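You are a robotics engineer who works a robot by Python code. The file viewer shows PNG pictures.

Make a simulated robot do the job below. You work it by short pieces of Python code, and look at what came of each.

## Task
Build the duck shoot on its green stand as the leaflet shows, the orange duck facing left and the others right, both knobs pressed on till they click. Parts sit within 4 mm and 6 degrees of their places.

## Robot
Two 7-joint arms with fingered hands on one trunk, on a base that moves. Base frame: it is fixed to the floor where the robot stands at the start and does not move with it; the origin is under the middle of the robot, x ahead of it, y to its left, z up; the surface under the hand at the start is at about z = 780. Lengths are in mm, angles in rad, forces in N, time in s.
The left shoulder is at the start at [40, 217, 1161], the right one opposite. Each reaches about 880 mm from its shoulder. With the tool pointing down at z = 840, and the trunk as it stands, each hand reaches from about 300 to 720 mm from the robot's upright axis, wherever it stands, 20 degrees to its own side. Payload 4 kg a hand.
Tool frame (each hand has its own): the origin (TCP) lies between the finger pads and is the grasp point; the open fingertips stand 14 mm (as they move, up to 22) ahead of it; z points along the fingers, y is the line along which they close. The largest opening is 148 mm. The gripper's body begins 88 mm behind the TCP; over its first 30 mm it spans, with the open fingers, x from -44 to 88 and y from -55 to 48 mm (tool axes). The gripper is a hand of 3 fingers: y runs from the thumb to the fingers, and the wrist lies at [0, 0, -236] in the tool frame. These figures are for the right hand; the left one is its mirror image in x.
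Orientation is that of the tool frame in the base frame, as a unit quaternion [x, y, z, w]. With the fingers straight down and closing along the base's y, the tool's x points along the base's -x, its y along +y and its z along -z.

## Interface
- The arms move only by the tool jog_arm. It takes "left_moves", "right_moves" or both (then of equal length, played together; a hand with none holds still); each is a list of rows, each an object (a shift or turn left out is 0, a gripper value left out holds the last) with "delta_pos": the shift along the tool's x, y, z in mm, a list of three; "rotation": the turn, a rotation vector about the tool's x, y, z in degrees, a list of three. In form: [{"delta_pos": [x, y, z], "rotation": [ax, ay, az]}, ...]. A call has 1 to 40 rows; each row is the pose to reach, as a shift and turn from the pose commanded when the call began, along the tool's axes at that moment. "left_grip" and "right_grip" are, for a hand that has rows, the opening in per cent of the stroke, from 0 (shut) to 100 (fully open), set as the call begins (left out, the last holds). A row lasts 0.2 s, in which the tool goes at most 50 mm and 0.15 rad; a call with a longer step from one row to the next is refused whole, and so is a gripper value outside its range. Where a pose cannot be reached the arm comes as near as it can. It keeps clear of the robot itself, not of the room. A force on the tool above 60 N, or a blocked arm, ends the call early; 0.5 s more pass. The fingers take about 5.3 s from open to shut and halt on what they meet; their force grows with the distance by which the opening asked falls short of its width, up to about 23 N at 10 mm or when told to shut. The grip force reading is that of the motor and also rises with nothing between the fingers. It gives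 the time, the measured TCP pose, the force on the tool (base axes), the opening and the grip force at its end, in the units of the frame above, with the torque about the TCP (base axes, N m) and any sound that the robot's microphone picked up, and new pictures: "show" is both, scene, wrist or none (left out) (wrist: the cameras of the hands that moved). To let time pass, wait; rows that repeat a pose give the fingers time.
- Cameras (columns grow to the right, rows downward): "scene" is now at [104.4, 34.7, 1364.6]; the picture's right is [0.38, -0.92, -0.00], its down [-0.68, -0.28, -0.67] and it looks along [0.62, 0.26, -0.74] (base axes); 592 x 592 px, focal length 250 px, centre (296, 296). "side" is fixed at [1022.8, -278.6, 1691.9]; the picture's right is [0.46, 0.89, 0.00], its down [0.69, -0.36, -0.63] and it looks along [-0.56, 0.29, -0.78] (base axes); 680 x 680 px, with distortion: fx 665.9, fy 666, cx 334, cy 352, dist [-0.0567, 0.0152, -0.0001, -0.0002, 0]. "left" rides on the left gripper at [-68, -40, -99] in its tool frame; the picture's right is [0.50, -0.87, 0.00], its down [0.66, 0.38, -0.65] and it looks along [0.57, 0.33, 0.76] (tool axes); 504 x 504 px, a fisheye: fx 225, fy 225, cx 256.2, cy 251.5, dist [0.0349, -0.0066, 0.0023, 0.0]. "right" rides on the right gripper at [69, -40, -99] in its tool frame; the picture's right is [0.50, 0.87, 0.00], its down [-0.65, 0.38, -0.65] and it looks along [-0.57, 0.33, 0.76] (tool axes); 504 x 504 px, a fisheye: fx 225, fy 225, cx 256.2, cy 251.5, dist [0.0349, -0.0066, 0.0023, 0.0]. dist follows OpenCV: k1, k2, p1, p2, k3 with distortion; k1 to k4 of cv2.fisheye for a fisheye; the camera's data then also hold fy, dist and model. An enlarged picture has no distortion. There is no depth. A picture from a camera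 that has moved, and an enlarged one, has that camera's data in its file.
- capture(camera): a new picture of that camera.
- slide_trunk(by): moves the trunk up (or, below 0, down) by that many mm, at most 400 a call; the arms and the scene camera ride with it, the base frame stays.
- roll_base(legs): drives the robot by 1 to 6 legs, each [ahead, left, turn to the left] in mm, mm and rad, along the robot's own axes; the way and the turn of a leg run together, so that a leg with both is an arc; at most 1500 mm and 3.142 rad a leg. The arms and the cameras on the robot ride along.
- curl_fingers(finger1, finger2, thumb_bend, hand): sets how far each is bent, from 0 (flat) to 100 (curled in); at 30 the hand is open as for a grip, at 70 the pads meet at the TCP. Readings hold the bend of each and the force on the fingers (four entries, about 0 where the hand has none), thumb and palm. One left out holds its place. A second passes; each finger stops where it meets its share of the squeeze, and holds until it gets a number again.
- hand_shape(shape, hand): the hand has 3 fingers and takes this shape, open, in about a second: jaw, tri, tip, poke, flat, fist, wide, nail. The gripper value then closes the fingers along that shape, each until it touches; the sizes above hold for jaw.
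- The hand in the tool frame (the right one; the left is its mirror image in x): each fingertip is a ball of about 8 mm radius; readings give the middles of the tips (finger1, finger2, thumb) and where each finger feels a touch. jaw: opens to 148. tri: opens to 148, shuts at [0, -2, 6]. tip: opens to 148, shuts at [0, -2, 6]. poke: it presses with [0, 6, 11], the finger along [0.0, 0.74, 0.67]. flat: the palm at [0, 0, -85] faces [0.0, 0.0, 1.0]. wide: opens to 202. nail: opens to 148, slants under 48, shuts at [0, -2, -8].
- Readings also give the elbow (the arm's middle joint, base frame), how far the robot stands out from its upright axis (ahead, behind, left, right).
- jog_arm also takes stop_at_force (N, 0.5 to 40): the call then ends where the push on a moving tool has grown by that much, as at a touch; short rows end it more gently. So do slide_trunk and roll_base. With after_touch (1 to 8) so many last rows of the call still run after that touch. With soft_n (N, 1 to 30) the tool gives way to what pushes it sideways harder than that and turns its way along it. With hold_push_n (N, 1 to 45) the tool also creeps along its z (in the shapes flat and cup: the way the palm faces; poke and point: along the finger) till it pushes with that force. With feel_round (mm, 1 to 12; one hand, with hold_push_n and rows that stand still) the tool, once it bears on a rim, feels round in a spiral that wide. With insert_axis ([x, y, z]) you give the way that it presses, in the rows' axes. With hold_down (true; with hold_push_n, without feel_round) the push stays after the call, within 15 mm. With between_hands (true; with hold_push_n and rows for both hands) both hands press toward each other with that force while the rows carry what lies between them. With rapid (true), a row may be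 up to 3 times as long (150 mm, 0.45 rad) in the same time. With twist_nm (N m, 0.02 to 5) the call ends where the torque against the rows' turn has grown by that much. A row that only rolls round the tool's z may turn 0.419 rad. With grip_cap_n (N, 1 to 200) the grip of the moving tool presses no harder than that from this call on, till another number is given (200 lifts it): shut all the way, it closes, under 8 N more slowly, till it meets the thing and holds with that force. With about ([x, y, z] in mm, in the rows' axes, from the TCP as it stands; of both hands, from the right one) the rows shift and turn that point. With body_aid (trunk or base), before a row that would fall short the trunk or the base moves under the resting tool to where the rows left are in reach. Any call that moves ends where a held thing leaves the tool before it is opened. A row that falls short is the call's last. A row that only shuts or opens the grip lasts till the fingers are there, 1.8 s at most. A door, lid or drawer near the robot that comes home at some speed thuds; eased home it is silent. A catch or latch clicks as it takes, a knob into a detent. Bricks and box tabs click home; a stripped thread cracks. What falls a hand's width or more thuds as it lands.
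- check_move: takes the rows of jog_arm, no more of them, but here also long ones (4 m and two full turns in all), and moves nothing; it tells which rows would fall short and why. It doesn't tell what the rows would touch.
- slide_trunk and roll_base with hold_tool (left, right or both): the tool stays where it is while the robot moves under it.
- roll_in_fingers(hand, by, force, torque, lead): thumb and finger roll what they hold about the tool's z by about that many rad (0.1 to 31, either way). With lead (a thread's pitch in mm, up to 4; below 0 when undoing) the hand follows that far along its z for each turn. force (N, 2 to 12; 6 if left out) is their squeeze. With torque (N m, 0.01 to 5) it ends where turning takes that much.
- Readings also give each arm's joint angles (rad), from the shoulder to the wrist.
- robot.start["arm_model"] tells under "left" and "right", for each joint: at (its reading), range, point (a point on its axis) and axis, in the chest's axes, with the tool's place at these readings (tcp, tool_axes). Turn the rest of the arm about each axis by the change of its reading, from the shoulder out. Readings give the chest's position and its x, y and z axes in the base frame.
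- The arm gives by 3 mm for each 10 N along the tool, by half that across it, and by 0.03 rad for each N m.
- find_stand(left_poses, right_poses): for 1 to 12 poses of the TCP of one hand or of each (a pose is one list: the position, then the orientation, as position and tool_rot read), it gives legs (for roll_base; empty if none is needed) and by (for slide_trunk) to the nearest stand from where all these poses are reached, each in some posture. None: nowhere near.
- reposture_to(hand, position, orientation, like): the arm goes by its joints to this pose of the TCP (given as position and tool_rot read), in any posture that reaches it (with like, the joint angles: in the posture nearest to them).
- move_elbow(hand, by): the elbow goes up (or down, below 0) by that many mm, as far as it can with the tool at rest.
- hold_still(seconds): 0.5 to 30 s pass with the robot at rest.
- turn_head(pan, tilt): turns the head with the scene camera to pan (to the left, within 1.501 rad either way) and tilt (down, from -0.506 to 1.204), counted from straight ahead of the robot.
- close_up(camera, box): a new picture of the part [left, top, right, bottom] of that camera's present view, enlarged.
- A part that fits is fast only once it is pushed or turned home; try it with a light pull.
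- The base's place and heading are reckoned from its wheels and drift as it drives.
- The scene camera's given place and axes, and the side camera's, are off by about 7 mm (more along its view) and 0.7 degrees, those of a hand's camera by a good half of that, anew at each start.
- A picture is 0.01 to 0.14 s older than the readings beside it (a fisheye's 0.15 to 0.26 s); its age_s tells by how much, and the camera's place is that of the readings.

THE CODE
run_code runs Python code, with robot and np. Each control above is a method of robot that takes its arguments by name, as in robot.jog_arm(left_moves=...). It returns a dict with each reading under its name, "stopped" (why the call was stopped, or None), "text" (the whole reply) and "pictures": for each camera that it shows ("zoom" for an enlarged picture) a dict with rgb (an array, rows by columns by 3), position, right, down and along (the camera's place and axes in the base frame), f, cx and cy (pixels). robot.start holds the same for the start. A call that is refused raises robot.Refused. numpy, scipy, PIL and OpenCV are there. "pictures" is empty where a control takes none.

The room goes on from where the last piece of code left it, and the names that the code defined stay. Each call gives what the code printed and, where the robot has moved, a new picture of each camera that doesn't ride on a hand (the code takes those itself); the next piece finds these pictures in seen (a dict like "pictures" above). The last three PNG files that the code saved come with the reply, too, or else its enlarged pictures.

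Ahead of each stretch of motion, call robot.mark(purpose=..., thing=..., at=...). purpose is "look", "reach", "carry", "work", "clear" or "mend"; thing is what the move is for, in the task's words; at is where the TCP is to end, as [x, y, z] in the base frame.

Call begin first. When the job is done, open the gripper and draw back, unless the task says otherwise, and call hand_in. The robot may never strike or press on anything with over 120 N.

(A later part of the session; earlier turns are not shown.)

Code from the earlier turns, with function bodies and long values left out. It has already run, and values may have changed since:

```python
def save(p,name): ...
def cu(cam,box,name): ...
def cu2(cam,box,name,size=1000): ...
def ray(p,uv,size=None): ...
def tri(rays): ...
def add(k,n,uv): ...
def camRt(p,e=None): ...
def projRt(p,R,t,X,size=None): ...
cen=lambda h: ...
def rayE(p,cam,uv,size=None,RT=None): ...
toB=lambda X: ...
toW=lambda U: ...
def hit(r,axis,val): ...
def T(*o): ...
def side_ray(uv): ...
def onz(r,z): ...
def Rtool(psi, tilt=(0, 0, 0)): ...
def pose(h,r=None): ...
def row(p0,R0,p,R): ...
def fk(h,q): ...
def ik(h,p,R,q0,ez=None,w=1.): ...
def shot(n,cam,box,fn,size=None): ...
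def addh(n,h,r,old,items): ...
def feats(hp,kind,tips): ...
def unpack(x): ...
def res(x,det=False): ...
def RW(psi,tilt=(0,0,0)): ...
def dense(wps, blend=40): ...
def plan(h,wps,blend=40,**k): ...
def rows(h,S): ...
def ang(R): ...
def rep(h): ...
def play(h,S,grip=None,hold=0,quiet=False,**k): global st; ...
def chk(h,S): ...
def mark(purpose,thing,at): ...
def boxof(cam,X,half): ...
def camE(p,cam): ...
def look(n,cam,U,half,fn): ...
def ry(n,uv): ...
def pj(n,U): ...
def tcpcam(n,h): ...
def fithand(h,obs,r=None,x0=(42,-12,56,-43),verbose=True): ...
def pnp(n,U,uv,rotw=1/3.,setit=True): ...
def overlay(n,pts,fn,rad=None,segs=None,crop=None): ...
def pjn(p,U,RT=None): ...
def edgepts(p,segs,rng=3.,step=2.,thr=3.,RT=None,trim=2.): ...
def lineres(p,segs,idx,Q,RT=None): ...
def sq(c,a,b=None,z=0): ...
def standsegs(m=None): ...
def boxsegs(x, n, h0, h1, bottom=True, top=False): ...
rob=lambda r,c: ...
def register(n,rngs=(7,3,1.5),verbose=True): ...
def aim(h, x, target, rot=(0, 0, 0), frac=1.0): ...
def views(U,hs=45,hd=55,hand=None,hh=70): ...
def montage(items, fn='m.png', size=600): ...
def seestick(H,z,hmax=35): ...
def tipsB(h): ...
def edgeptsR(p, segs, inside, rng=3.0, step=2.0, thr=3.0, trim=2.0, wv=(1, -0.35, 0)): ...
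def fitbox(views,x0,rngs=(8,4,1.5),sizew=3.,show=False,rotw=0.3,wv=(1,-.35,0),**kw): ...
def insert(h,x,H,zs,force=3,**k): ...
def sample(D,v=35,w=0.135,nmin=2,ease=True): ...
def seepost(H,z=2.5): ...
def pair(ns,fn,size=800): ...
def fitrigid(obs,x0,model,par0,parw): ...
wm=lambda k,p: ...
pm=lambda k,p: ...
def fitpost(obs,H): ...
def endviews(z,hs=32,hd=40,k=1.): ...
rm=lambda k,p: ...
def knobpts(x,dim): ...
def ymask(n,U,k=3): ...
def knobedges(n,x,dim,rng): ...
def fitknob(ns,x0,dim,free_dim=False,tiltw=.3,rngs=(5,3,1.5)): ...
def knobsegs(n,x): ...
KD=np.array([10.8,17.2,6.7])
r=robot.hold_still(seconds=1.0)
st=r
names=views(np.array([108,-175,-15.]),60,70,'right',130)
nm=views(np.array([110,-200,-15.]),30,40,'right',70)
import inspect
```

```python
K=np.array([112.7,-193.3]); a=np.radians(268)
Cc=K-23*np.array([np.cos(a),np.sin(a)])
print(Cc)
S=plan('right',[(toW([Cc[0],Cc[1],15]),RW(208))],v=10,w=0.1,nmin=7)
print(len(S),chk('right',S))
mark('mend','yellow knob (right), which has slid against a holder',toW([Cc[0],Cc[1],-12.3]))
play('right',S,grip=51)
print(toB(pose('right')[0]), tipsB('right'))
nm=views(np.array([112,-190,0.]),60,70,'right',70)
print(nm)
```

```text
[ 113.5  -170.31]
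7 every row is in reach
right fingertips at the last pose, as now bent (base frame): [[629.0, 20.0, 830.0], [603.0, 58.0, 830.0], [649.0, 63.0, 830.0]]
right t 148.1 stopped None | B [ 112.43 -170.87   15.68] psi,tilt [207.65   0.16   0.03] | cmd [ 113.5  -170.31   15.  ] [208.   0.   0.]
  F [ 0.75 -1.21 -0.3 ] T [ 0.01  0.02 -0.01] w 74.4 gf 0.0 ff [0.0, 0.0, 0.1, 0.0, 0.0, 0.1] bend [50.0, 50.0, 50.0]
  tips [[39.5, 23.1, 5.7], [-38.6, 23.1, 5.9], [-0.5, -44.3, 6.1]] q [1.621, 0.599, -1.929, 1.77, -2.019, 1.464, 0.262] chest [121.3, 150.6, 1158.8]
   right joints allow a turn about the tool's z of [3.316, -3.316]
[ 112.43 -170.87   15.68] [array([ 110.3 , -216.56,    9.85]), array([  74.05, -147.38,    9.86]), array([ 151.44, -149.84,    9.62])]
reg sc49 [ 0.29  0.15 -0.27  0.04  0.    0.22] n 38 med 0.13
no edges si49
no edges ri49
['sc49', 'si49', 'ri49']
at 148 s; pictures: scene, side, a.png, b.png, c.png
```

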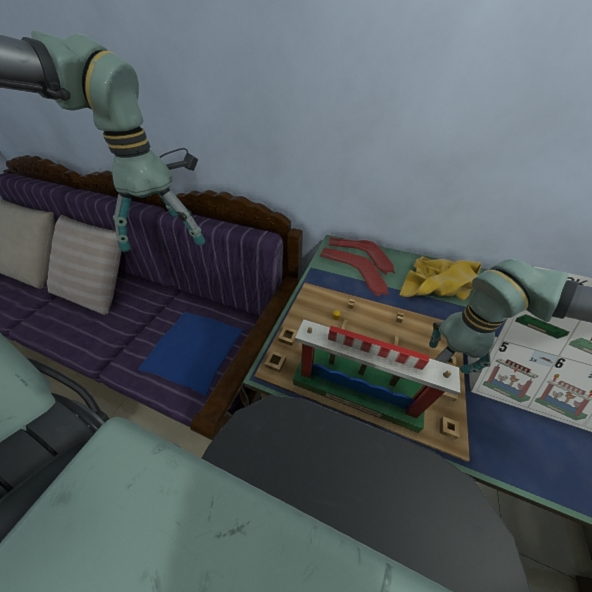

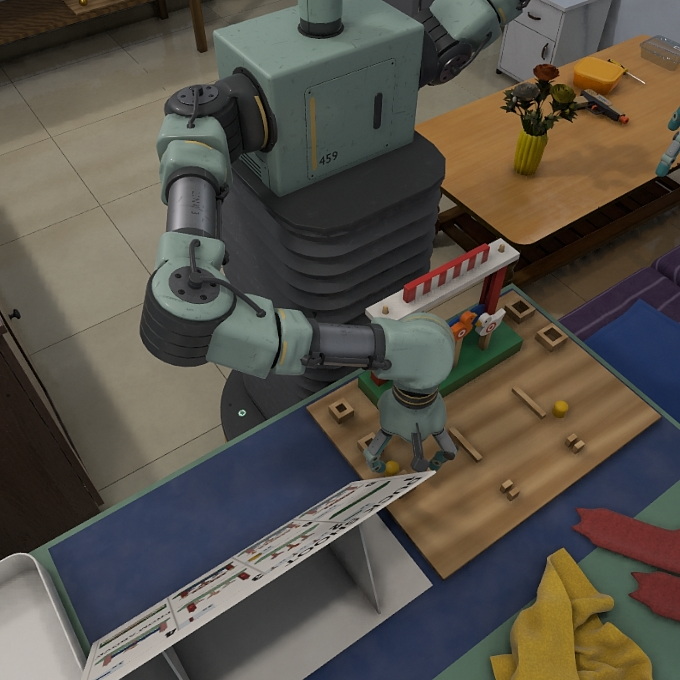

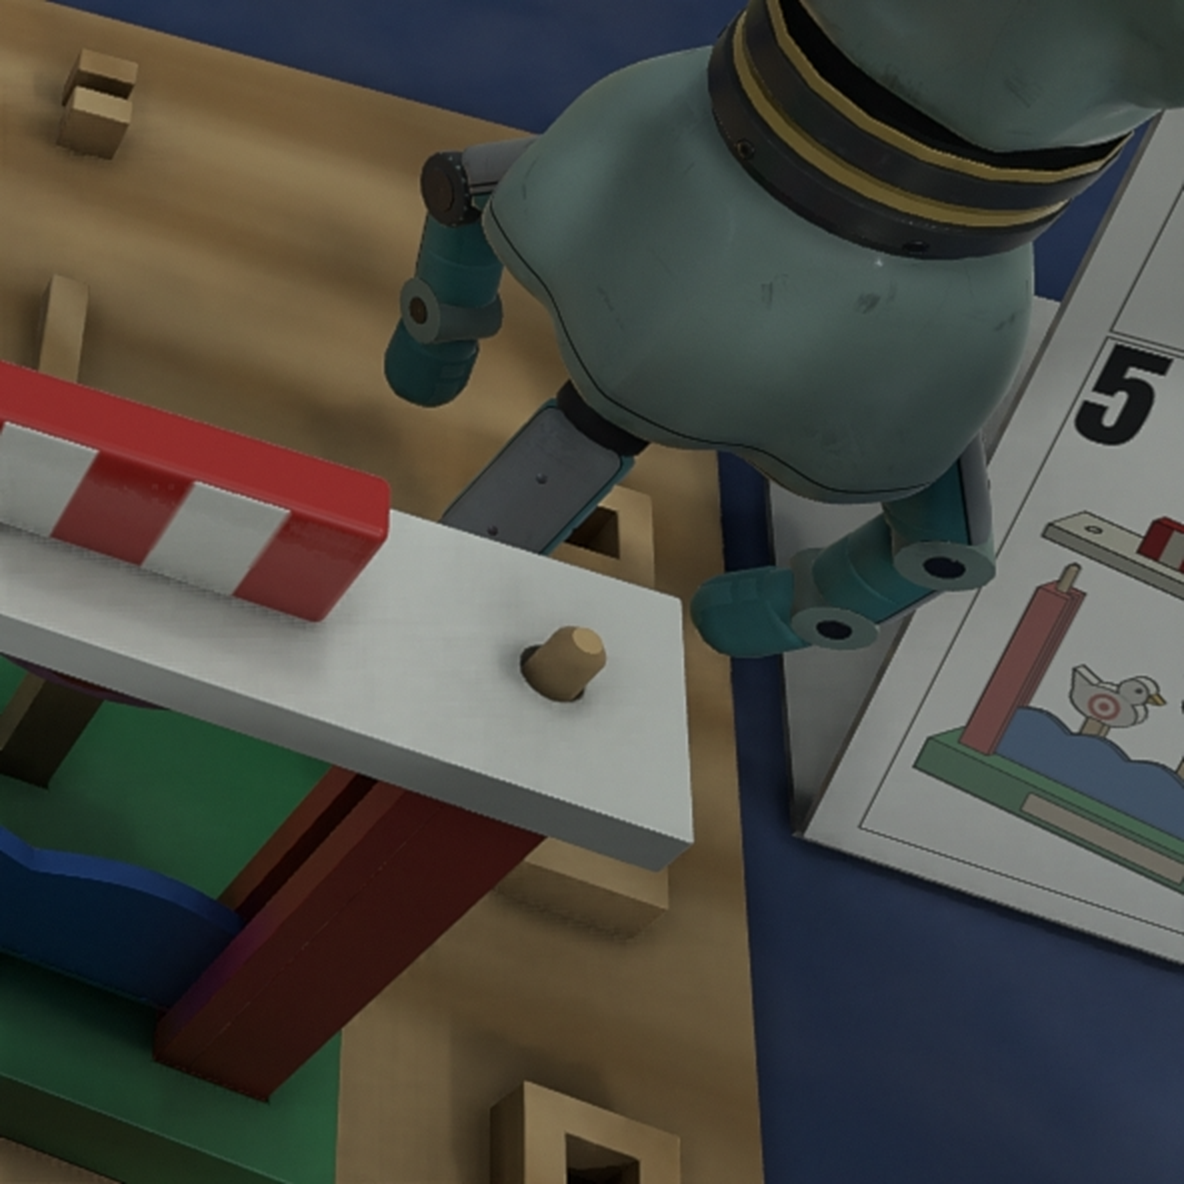

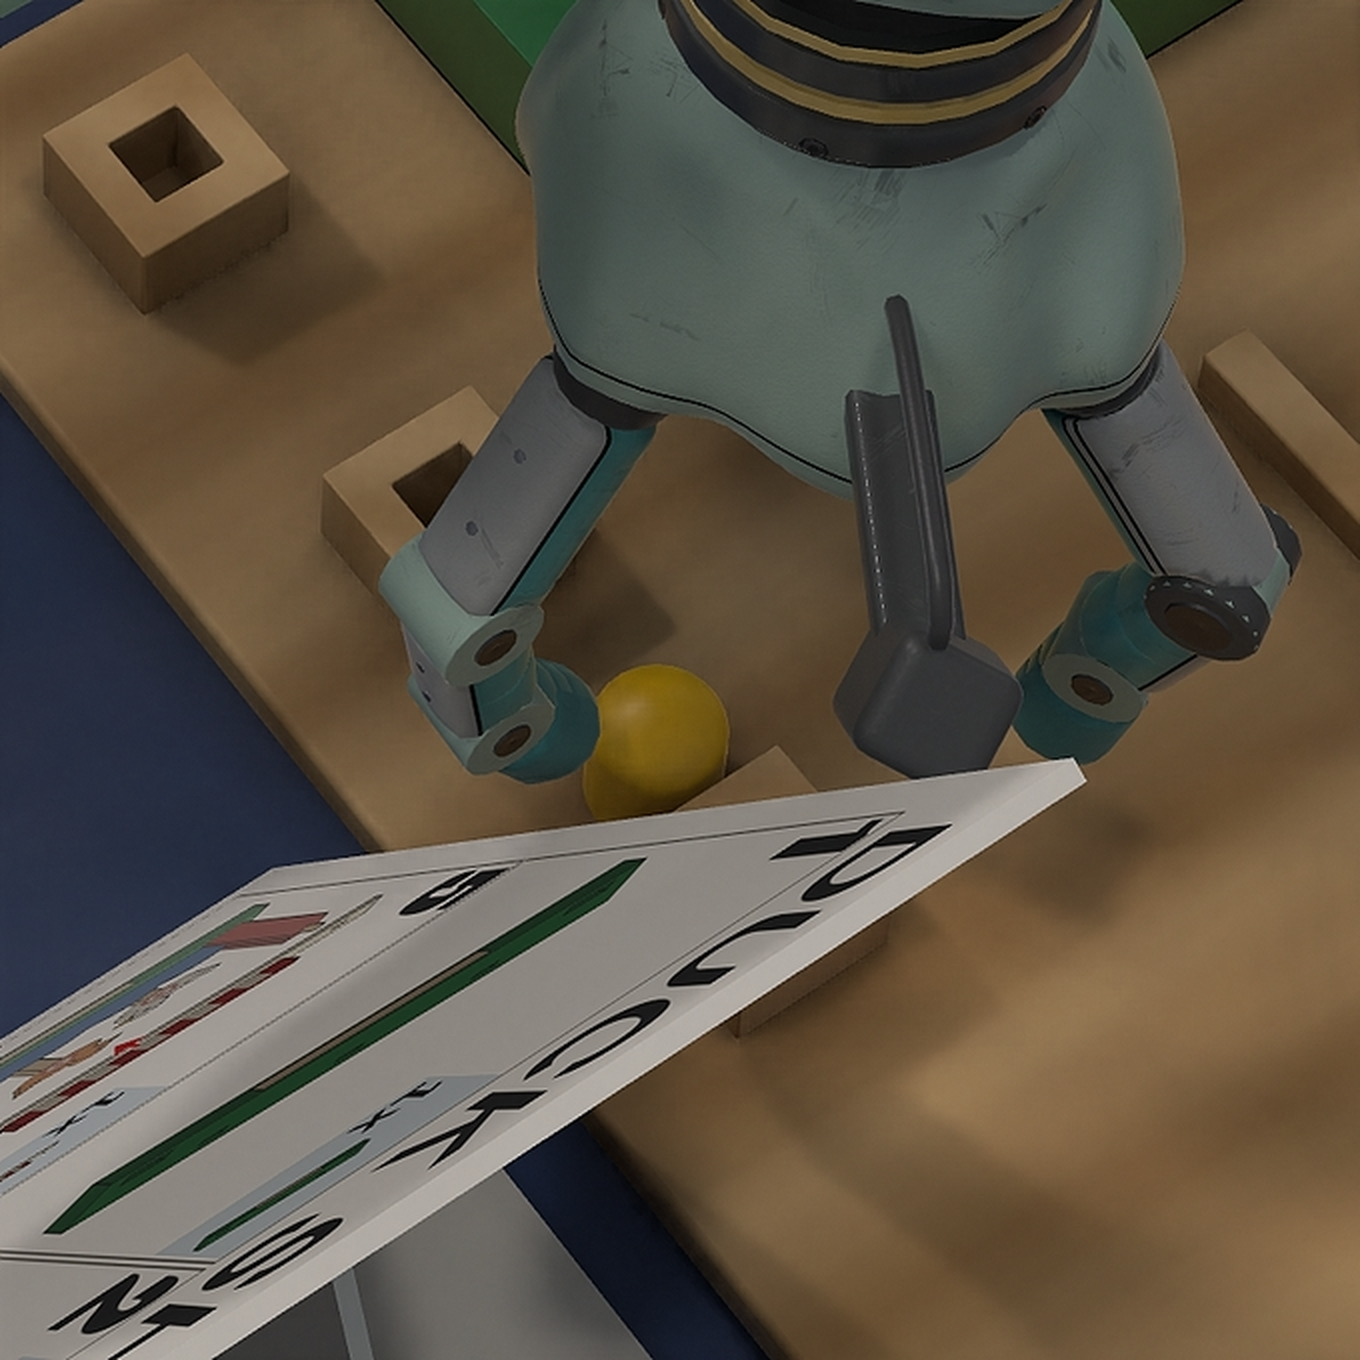

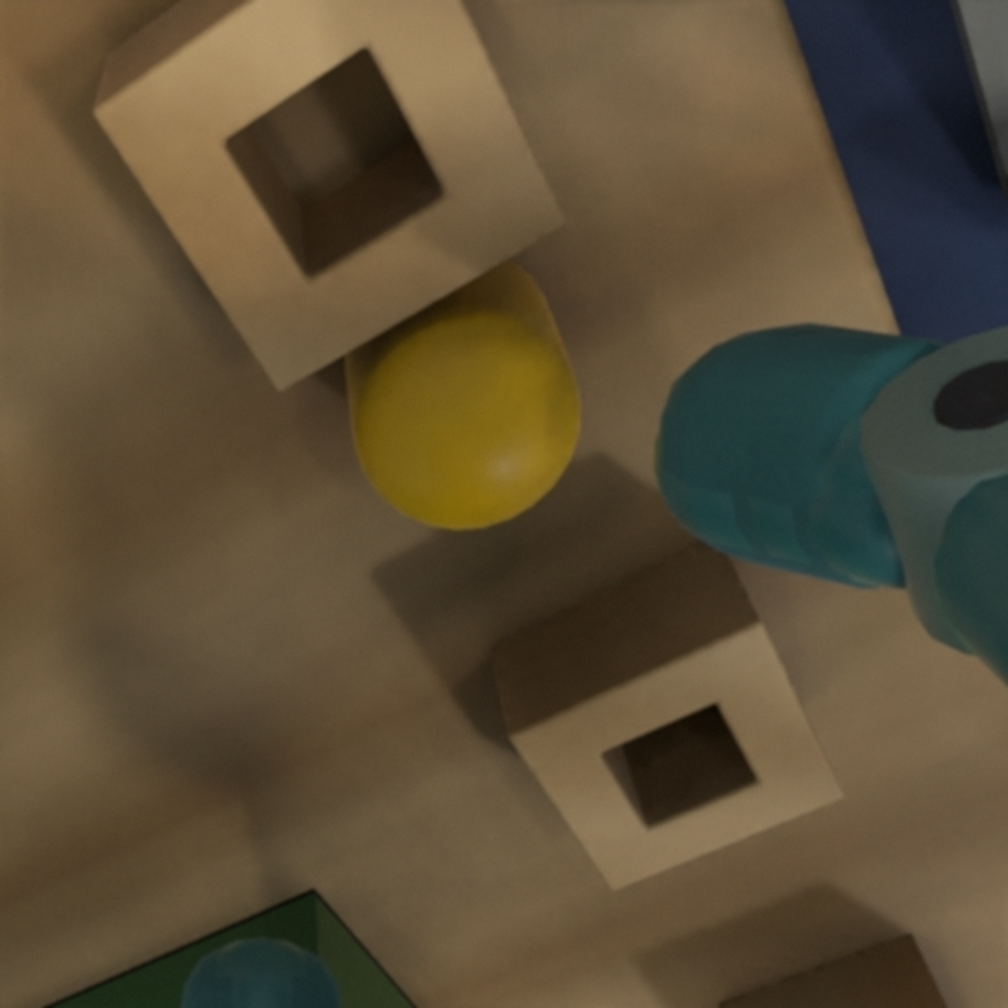

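```python
x=fithand('right',[('sc49','m',0,(943,567)),('sc49','d',0,(833,629)),('si49','m',0,(496,647)),('si49','d',0,(513,740))],x0=(57,-14,64,-47))
print(x)
print('tip',T(('sc49',(733,612)),('si49',(552,728))))
print('knob',hit(ry('si49',(659,734)),2,-12.5))
print('leaflet top', T(('si49',(1073,758)),('si47',(1015,768))) if False else hit(ry('si49',(1073,758)),2,222))
# leaflet edge: intersect planes
def plane(n,a,b):
    r1=ry(n,a); r2=ry(n,b); nn=np.cross(r1[1],r2[1]); nn/=np.linalg.norm(nn); return nn,nn@r1[0]
p1=plane('si49',(275,868),(1073,758)); p2=plane('sc49',(803,835),(1160,112))
for z in [-35.6,0,30,60,120,222]:
    print(z,np.linalg.solve(np.array([p1[0],p2[0],[0,0,1]]),[p1[1],p2[1],z]))
```

```text
offset [-0.2   2.09 -1.62] true TCP [ 112.23 -168.78   14.06] par [ 57.9  -13.85  63.22 -47.17] res [ 0.4  0.6  0.6  0.6  0.5 -0.1  0.8  0.1]
[ -0.2    2.09  -1.62  57.9  -13.85  63.22 -47.17]
tip (array([ 111.61, -214.85,   10.02]), array([0.13, 0.13]))
knob [ 112.59 -193.24  -12.5 ]
leaflet top [ 236.79 -248.21  222.  ]
-35.6 [139.81 -97.07 -35.6 ]
0 [160.26 -94.33   0.  ]
30 [177.5  -92.02  30.  ]
60 [194.73 -89.71  60.  ]
120 [229.2  -85.09 120.  ]
222 [287.79 -77.23 222.  ]
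at 148 s; pictures: none, as the robot has not moved
```

```python
G=np.array([113.5+1.3,-170.3-1.2,-12.3])
mark('reach','yellow knob (right)',toW(G))
S=plan('right',[(toW([G[0],G[1],7]),RW(208)),(toW(G),RW(208))],blend=4,v=6,nmin=5)
r=play('right',S,stop_at_force=4)
if not st['stopped']:
    play('right',[S[-1]],grip=0)
    if st['right_grip_force']<5: play('right',[S[-1]],grip=0)
nm=views(np.array([113,-172,-15.]),40,40,'right',70)
print(nm)
```

```text
right t 150.0 stopped None | B [ 115.62 -172.69  -13.52] psi,tilt [207.65   0.16   0.03] | cmd [ 114.8 -171.5  -12.3] [208.   0.   0.]
  F [-0.94 -0.28 -0.1 ] T [-0.   -0.01  0.01] w 74.4 gf 0.0 ff [0.1, 0.0, 0.0, 0.0, 0.1, 0.0] bend [50.0, 50.0, 50.0]
  tips [[39.5, 23.1, 5.7], [-38.6, 23.1, 5.9], [-0.5, -44.3, 6.1]] q [1.566, 0.59, -1.937, 1.737, -2.047, 1.422, 0.271] chest [121.3, 150.6, 1158.8]
   right joints allow a turn about the tool's z of [3.316, -3.316]
right t 152.9 stopped stopped in row 1 (right hand): the held thing left the tool; the commanded pose is now the measured one | B [ 115.74 -172.61  -13.52] psi,tilt [207.65   0.16   0.03] | cmd [ 115.74 -172.61  -13.52] [207.65   0.16   0.03]
  F [-0.33  0.55  0.2 ] T [ 0.04 -0.03  0.02] w 7.9 gf 0.1 ff [0.0, 0.0, 0.1, 0.0, 0.1, 0.0] bend [68.0, 67.0, 71.0]
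  tips [[10.3, 6.3, 4.8], [-12.1, 6.5, 3.6], [-0.6, -4.4, 5.1]] q [1.566, 0.59, -1.937, 1.737, -2.047, 1.422, 0.271] chest [121.3, 150.6, 1158.8]
   left_mean force [0.0, -0.03, 0.01]
   right_mean force [-0.07, 0.02, 0.06]
   right joints allow a turn about the tool's z of [3.316, -3.316]
   stopped in row 1 (right hand) the held thing left the tool; the commanded pose is now the measured one
right t 153.8 stopped None | B [ 114.45 -171.63  -11.12] psi,tilt [208.22   0.07   0.09] | cmd [ 114.8 -171.5  -12.3] [208.   0.   0.]
  F [ 0.37 -0.25 -0.5 ] T [ 0.    0.01 -0.01] w 0.0 gf 3.0 ff [0.0, 0.0, 0.0, 0.0, 0.0, 0.0] bend [69.0, 69.0, 70.0]
  tips [[7.6, 3.9, 6.8], [-7.3, 4.3, 7.7], [-0.3, -5.6, 6.5]] q [1.569, 0.588, -1.939, 1.742, -2.047, 1.426, 0.265] chest [121.3, 150.6, 1158.8]
   right joints allow a turn about the tool's z of [3.316, -3.316]
no edges sc50
no edges si50
no edges ri50
['sc50', 'si50', 'ri50']
at 154 s; pictures: scene, side, a.png, b.png, c.png
```

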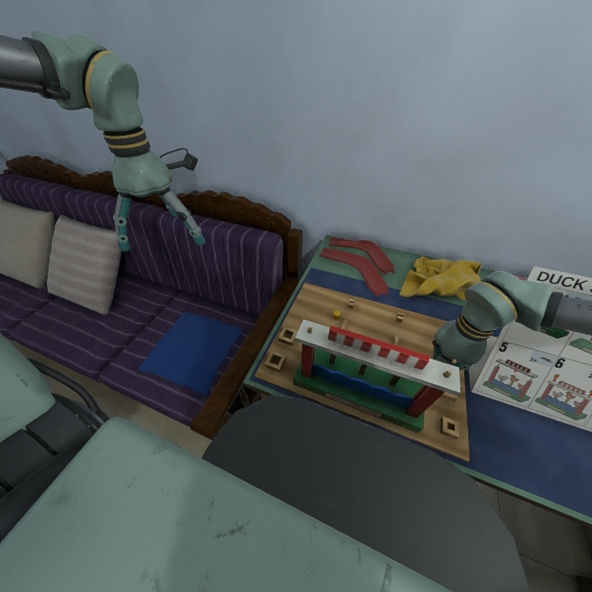

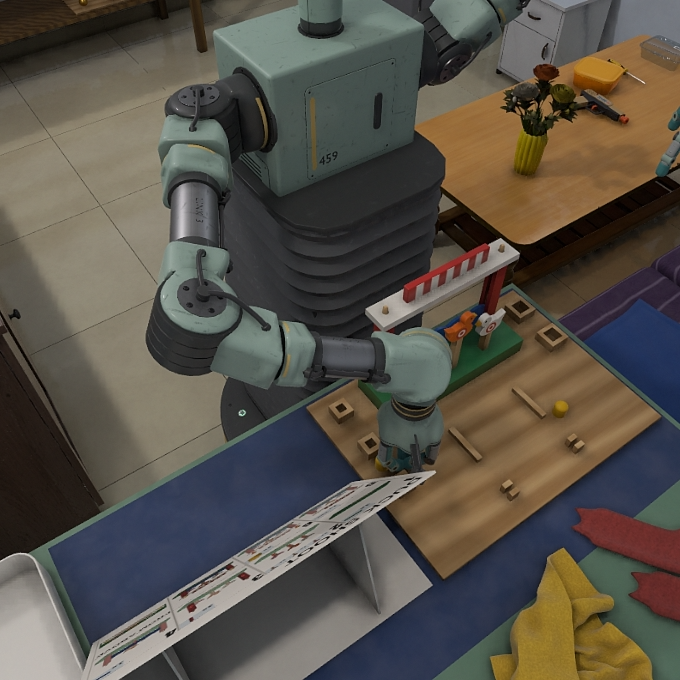

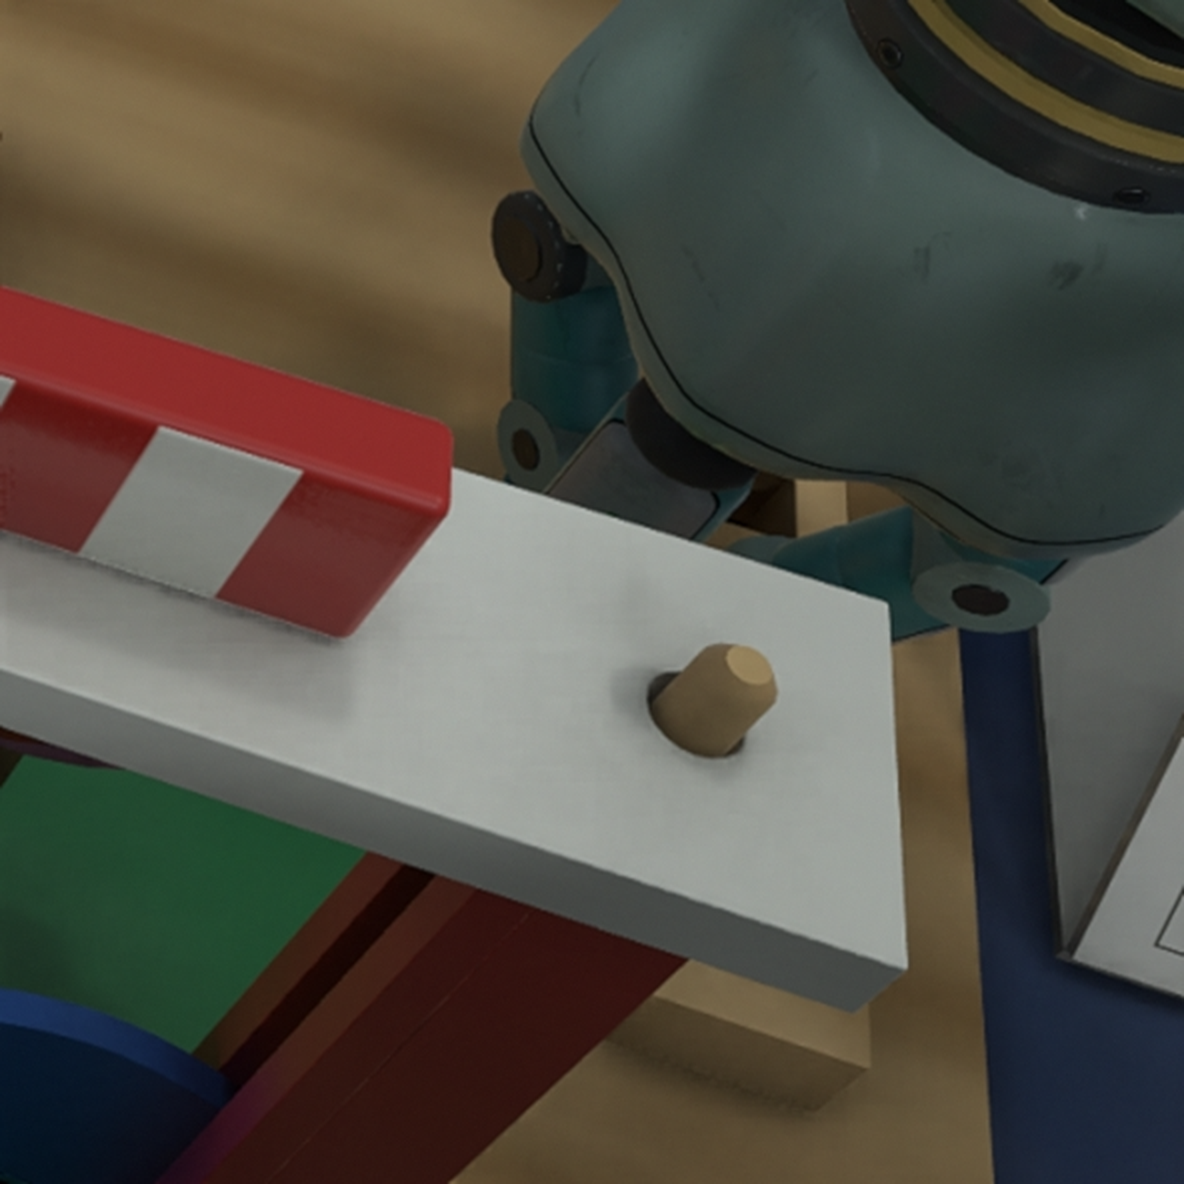

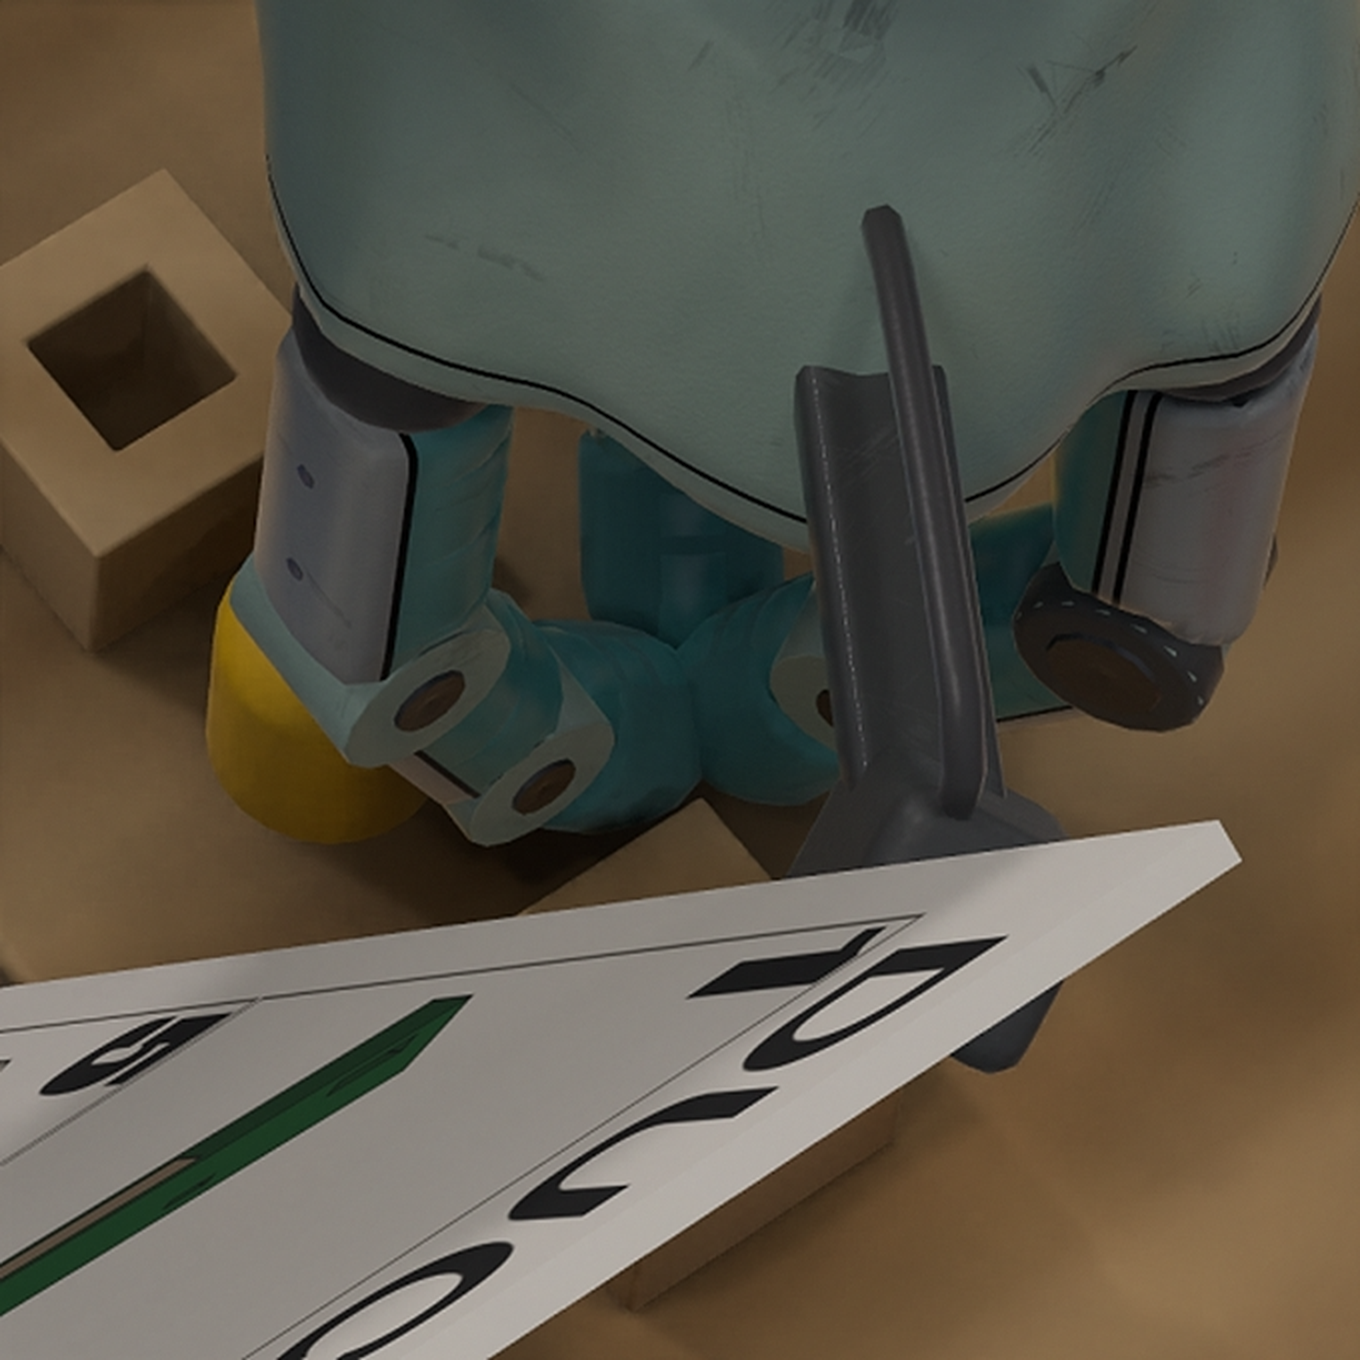

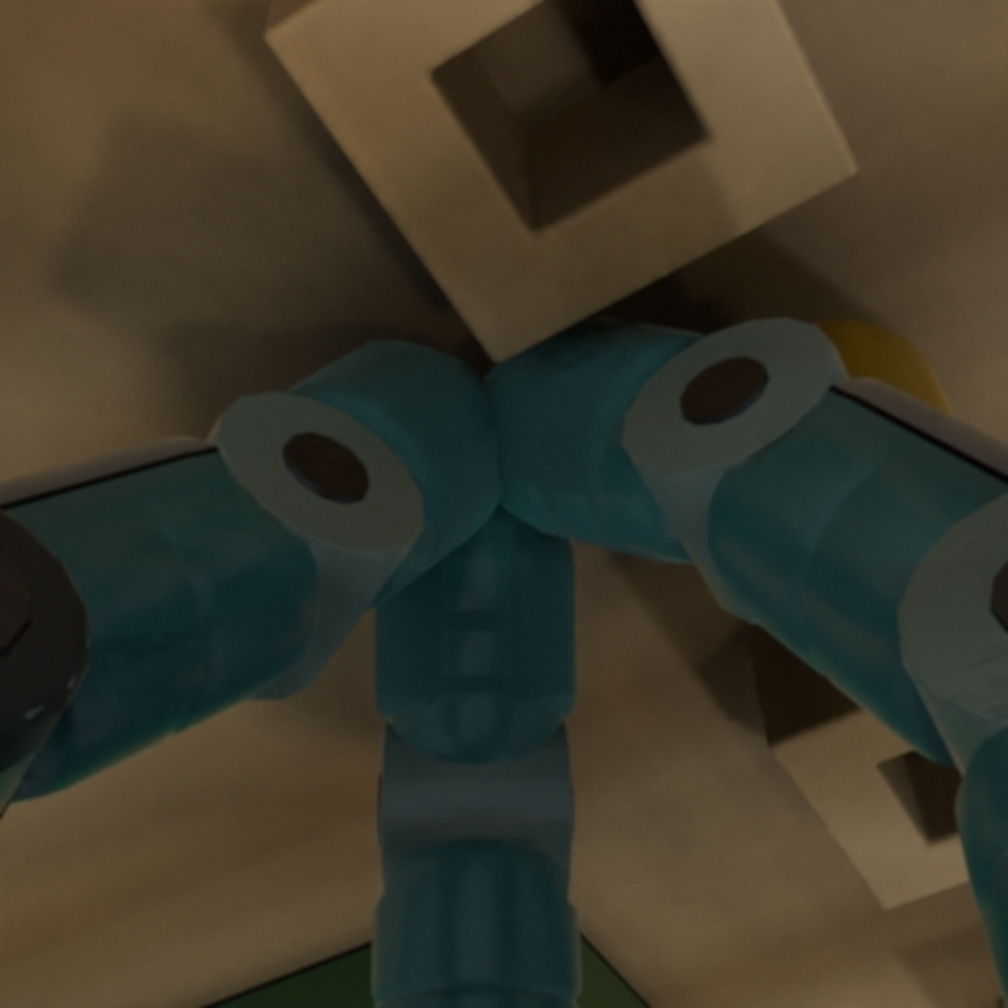

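```python
from scipy.optimize import least_squares
pts=[(207,735),(215,780),(240,812),(275,833),(325,843),(375,836),(410,818),(424,802)]
P=np.array([hit(ry('si50',p),2,-29.7)[:2] for p in pts])
f=least_squares(lambda c:np.linalg.norm(P-c,axis=1)-10.8,[94,-195]); print(f.x,f.fun)
f2=least_squares(lambda c:np.linalg.norm(P-c[:2],axis=1)-c[2],[94,-195,10.8]); print(f2.x)
print(hit(ry('si50',(96,556)),2,-12.4),hit(ry('si50',(92,652)),2,-29.7),hit(ry('si50',(703,799)),2,-12.4))
xk=np.array([*f.x,-29.7,0,0])
import inspect
try:
    montage([('si50',xk[:3]+[0,0,10],25,knobsegs('si50',np.r_[xk,KD]))],'m.png',900)
except Exception as e: print(e)
print(st['text'])
```

```text
[  93.67 -196.67] [-0.12  0.15  0.12 -0.02 -0.18 -0.07  0.13  0.03]
[  93.64 -196.63   10.84]
[  74.32 -208.94  -12.4 ] [  74.43 -208.72  -29.7 ] [ 124.81 -179.31  -12.4 ]
clock: 153.8
left_position: [476.2, 662.1, 1072.8]
left_tool_rot: [-0.062, 0.998, -0.001, 0.0]
left_ft_force: [-0.2, -1.0, -0.2]
left_wrist_torque: [-0.01, -0.01, -0.01]
left_gripper_width: 147.8
left_grip_force: 0.1
left_shape: jaw
left_bend: [30.0, 30.0, 30.0]
left_finger forces: [0.1, 0.0, 0.1, 0.0, 0.0, 0.0]
left_fingertips: [[-71.5, 40.5, 6.1], [71.0, 40.7, 6.3], [0.0, -82.4, 6.3]]
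left_joint angles: [-0.346, 2.241, 0.192, 1.693, -1.41, 1.552, -1.805]
left_elbow: [199.4, 661.8, 1366.9]
right_position: [628.1, 45.6, 810.0]
right_tool_rot: [0.89, -0.457, -0.001, 0.0]
right_ft_force: [0.4, -0.2, -0.5]
right_wrist_torque: [0.0, 0.01, -0.01]
right_gripper_width: 0.0
right_grip_force: 3.0
right_shape: jaw
right_bend: [69.0, 69.0, 70.0]
right_finger forces: [0.0, 0.0, 0.0, 0.0, 0.0, 0.0]
right_fingertips: [[7.6, 3.9, 6.8], [-7.3, 4.3, 7.7], [-0.3, -5.6, 6.5]]
right_joint angles: [1.569, 0.588, -1.939, 1.742, -2.047, 1.426, 0.265]
right_elbow: [526.0, -194.5, 1146.5]
right joints allow a turn about the tool's z of: [3.316, -3.316]
trunk travel left (down, up): [-331.0, 175.0]
robot x, y, heading: [118.4, 148.7, 0.126]
stands out: [588.0, 276.0, 575.0, 469.0]
chest position: [121.3, 150.6, 1158.8]
chest axes: [[0.9917, 0.1282, -0.0041], [-0.1282, 0.9918, -0.001], [0.004, 0.0015, 1.0]]
head pan, tilt: [0.394, 0.826]
at 154 s; pictures: m.png
```

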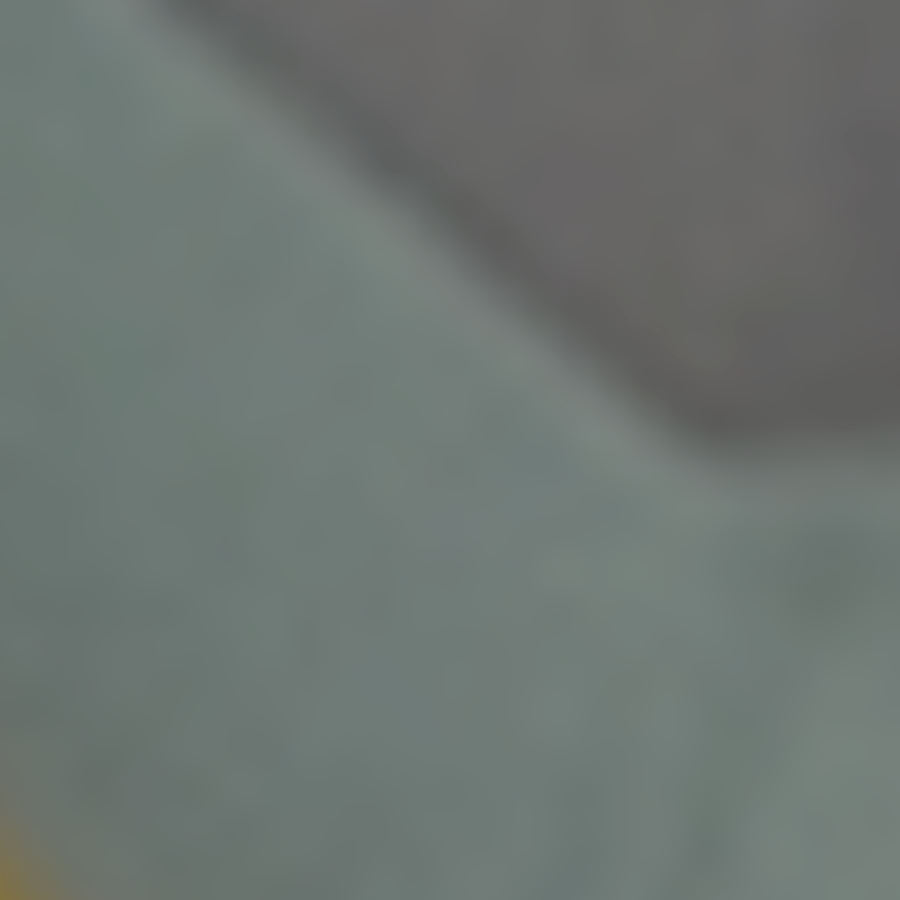

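```python
K=np.array([93.67,-196.67]); a=np.radians(265)
Cc=K-27*np.array([np.cos(a),np.sin(a)])
print(Cc)
mark('mend','yellow knob (right), which slipped out of the closing fingers',toW([Cc[0],Cc[1],-12.5]))
S=plan('right',[(toW([114.8,-171.5,14]),RW(208)),(toW([Cc[0],Cc[1]-1,14]),RW(205))],blend=6,v=6,nmin=13)
print(len(S),[np.round(toB(s[0]),1) for s in S])
play('right',S,grip=57)
print(tipsB('right'))
nm=views(np.array([96,-200,0.]),45,50,'right',70)
print(nm)
```

```text
[  96.02 -169.77]
13 [array([ 114.8, -171.5,  -10.8]), array([ 114.8, -171.5,   -7.7]), array([ 114.8, -171.5,   -3.9]), array([ 114.8, -171.5,   -0.1]), array([ 114.8, -171.5,    3.8]), array([ 114.8, -171.5,    7.6]), array([ 114.1, -171.5,   11.3]), array([ 111.3, -171.4,   13.7]), array([ 107.5, -171.2,   14. ]), array([ 103.7, -171.1,   14. ]), array([  99.8, -170.9,   14. ]), array([  97.3, -170.8,   14. ]), array([  96. , -170.8,   14. ])]
right t 156.8 stopped None | B [  93.9  -170.67   15.28] psi,tilt [205.19  -0.03   0.16] | cmd [  96.02 -170.77   14.  ] [205.   0.   0.]
  F [0.71 0.01 0.1 ] T [ 0.02 -0.03 -0.05] w 83.8 gf 0.0 ff [0.0, 0.0, 0.0, 0.1, 0.0, 0.1] bend [47.0, 47.0, 47.0]
  tips [[43.1, 24.7, 6.1], [-44.0, 25.0, 5.2], [0.3, -49.9, 6.2]] q [1.616, 0.62, -1.923, 1.847, -2.053, 1.478, 0.361] chest [121.2, 150.5, 1158.8]
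   right joints allow a turn about the tool's z of [3.142, -3.491]
[array([  89.88, -220.19,    9.21]), array([  52.54, -141.5 ,   10.18]), array([ 139.17, -149.7 ,    8.94])]
reg sc51 [ 0.17  0.24  0.01  0.13 -0.09  0.07] n 24 med 0.08
no edges si51
no edges ri51
['sc51', 'si51', 'ri51']
at 157 s; pictures: scene, side, a.png, b.png, c.png
```

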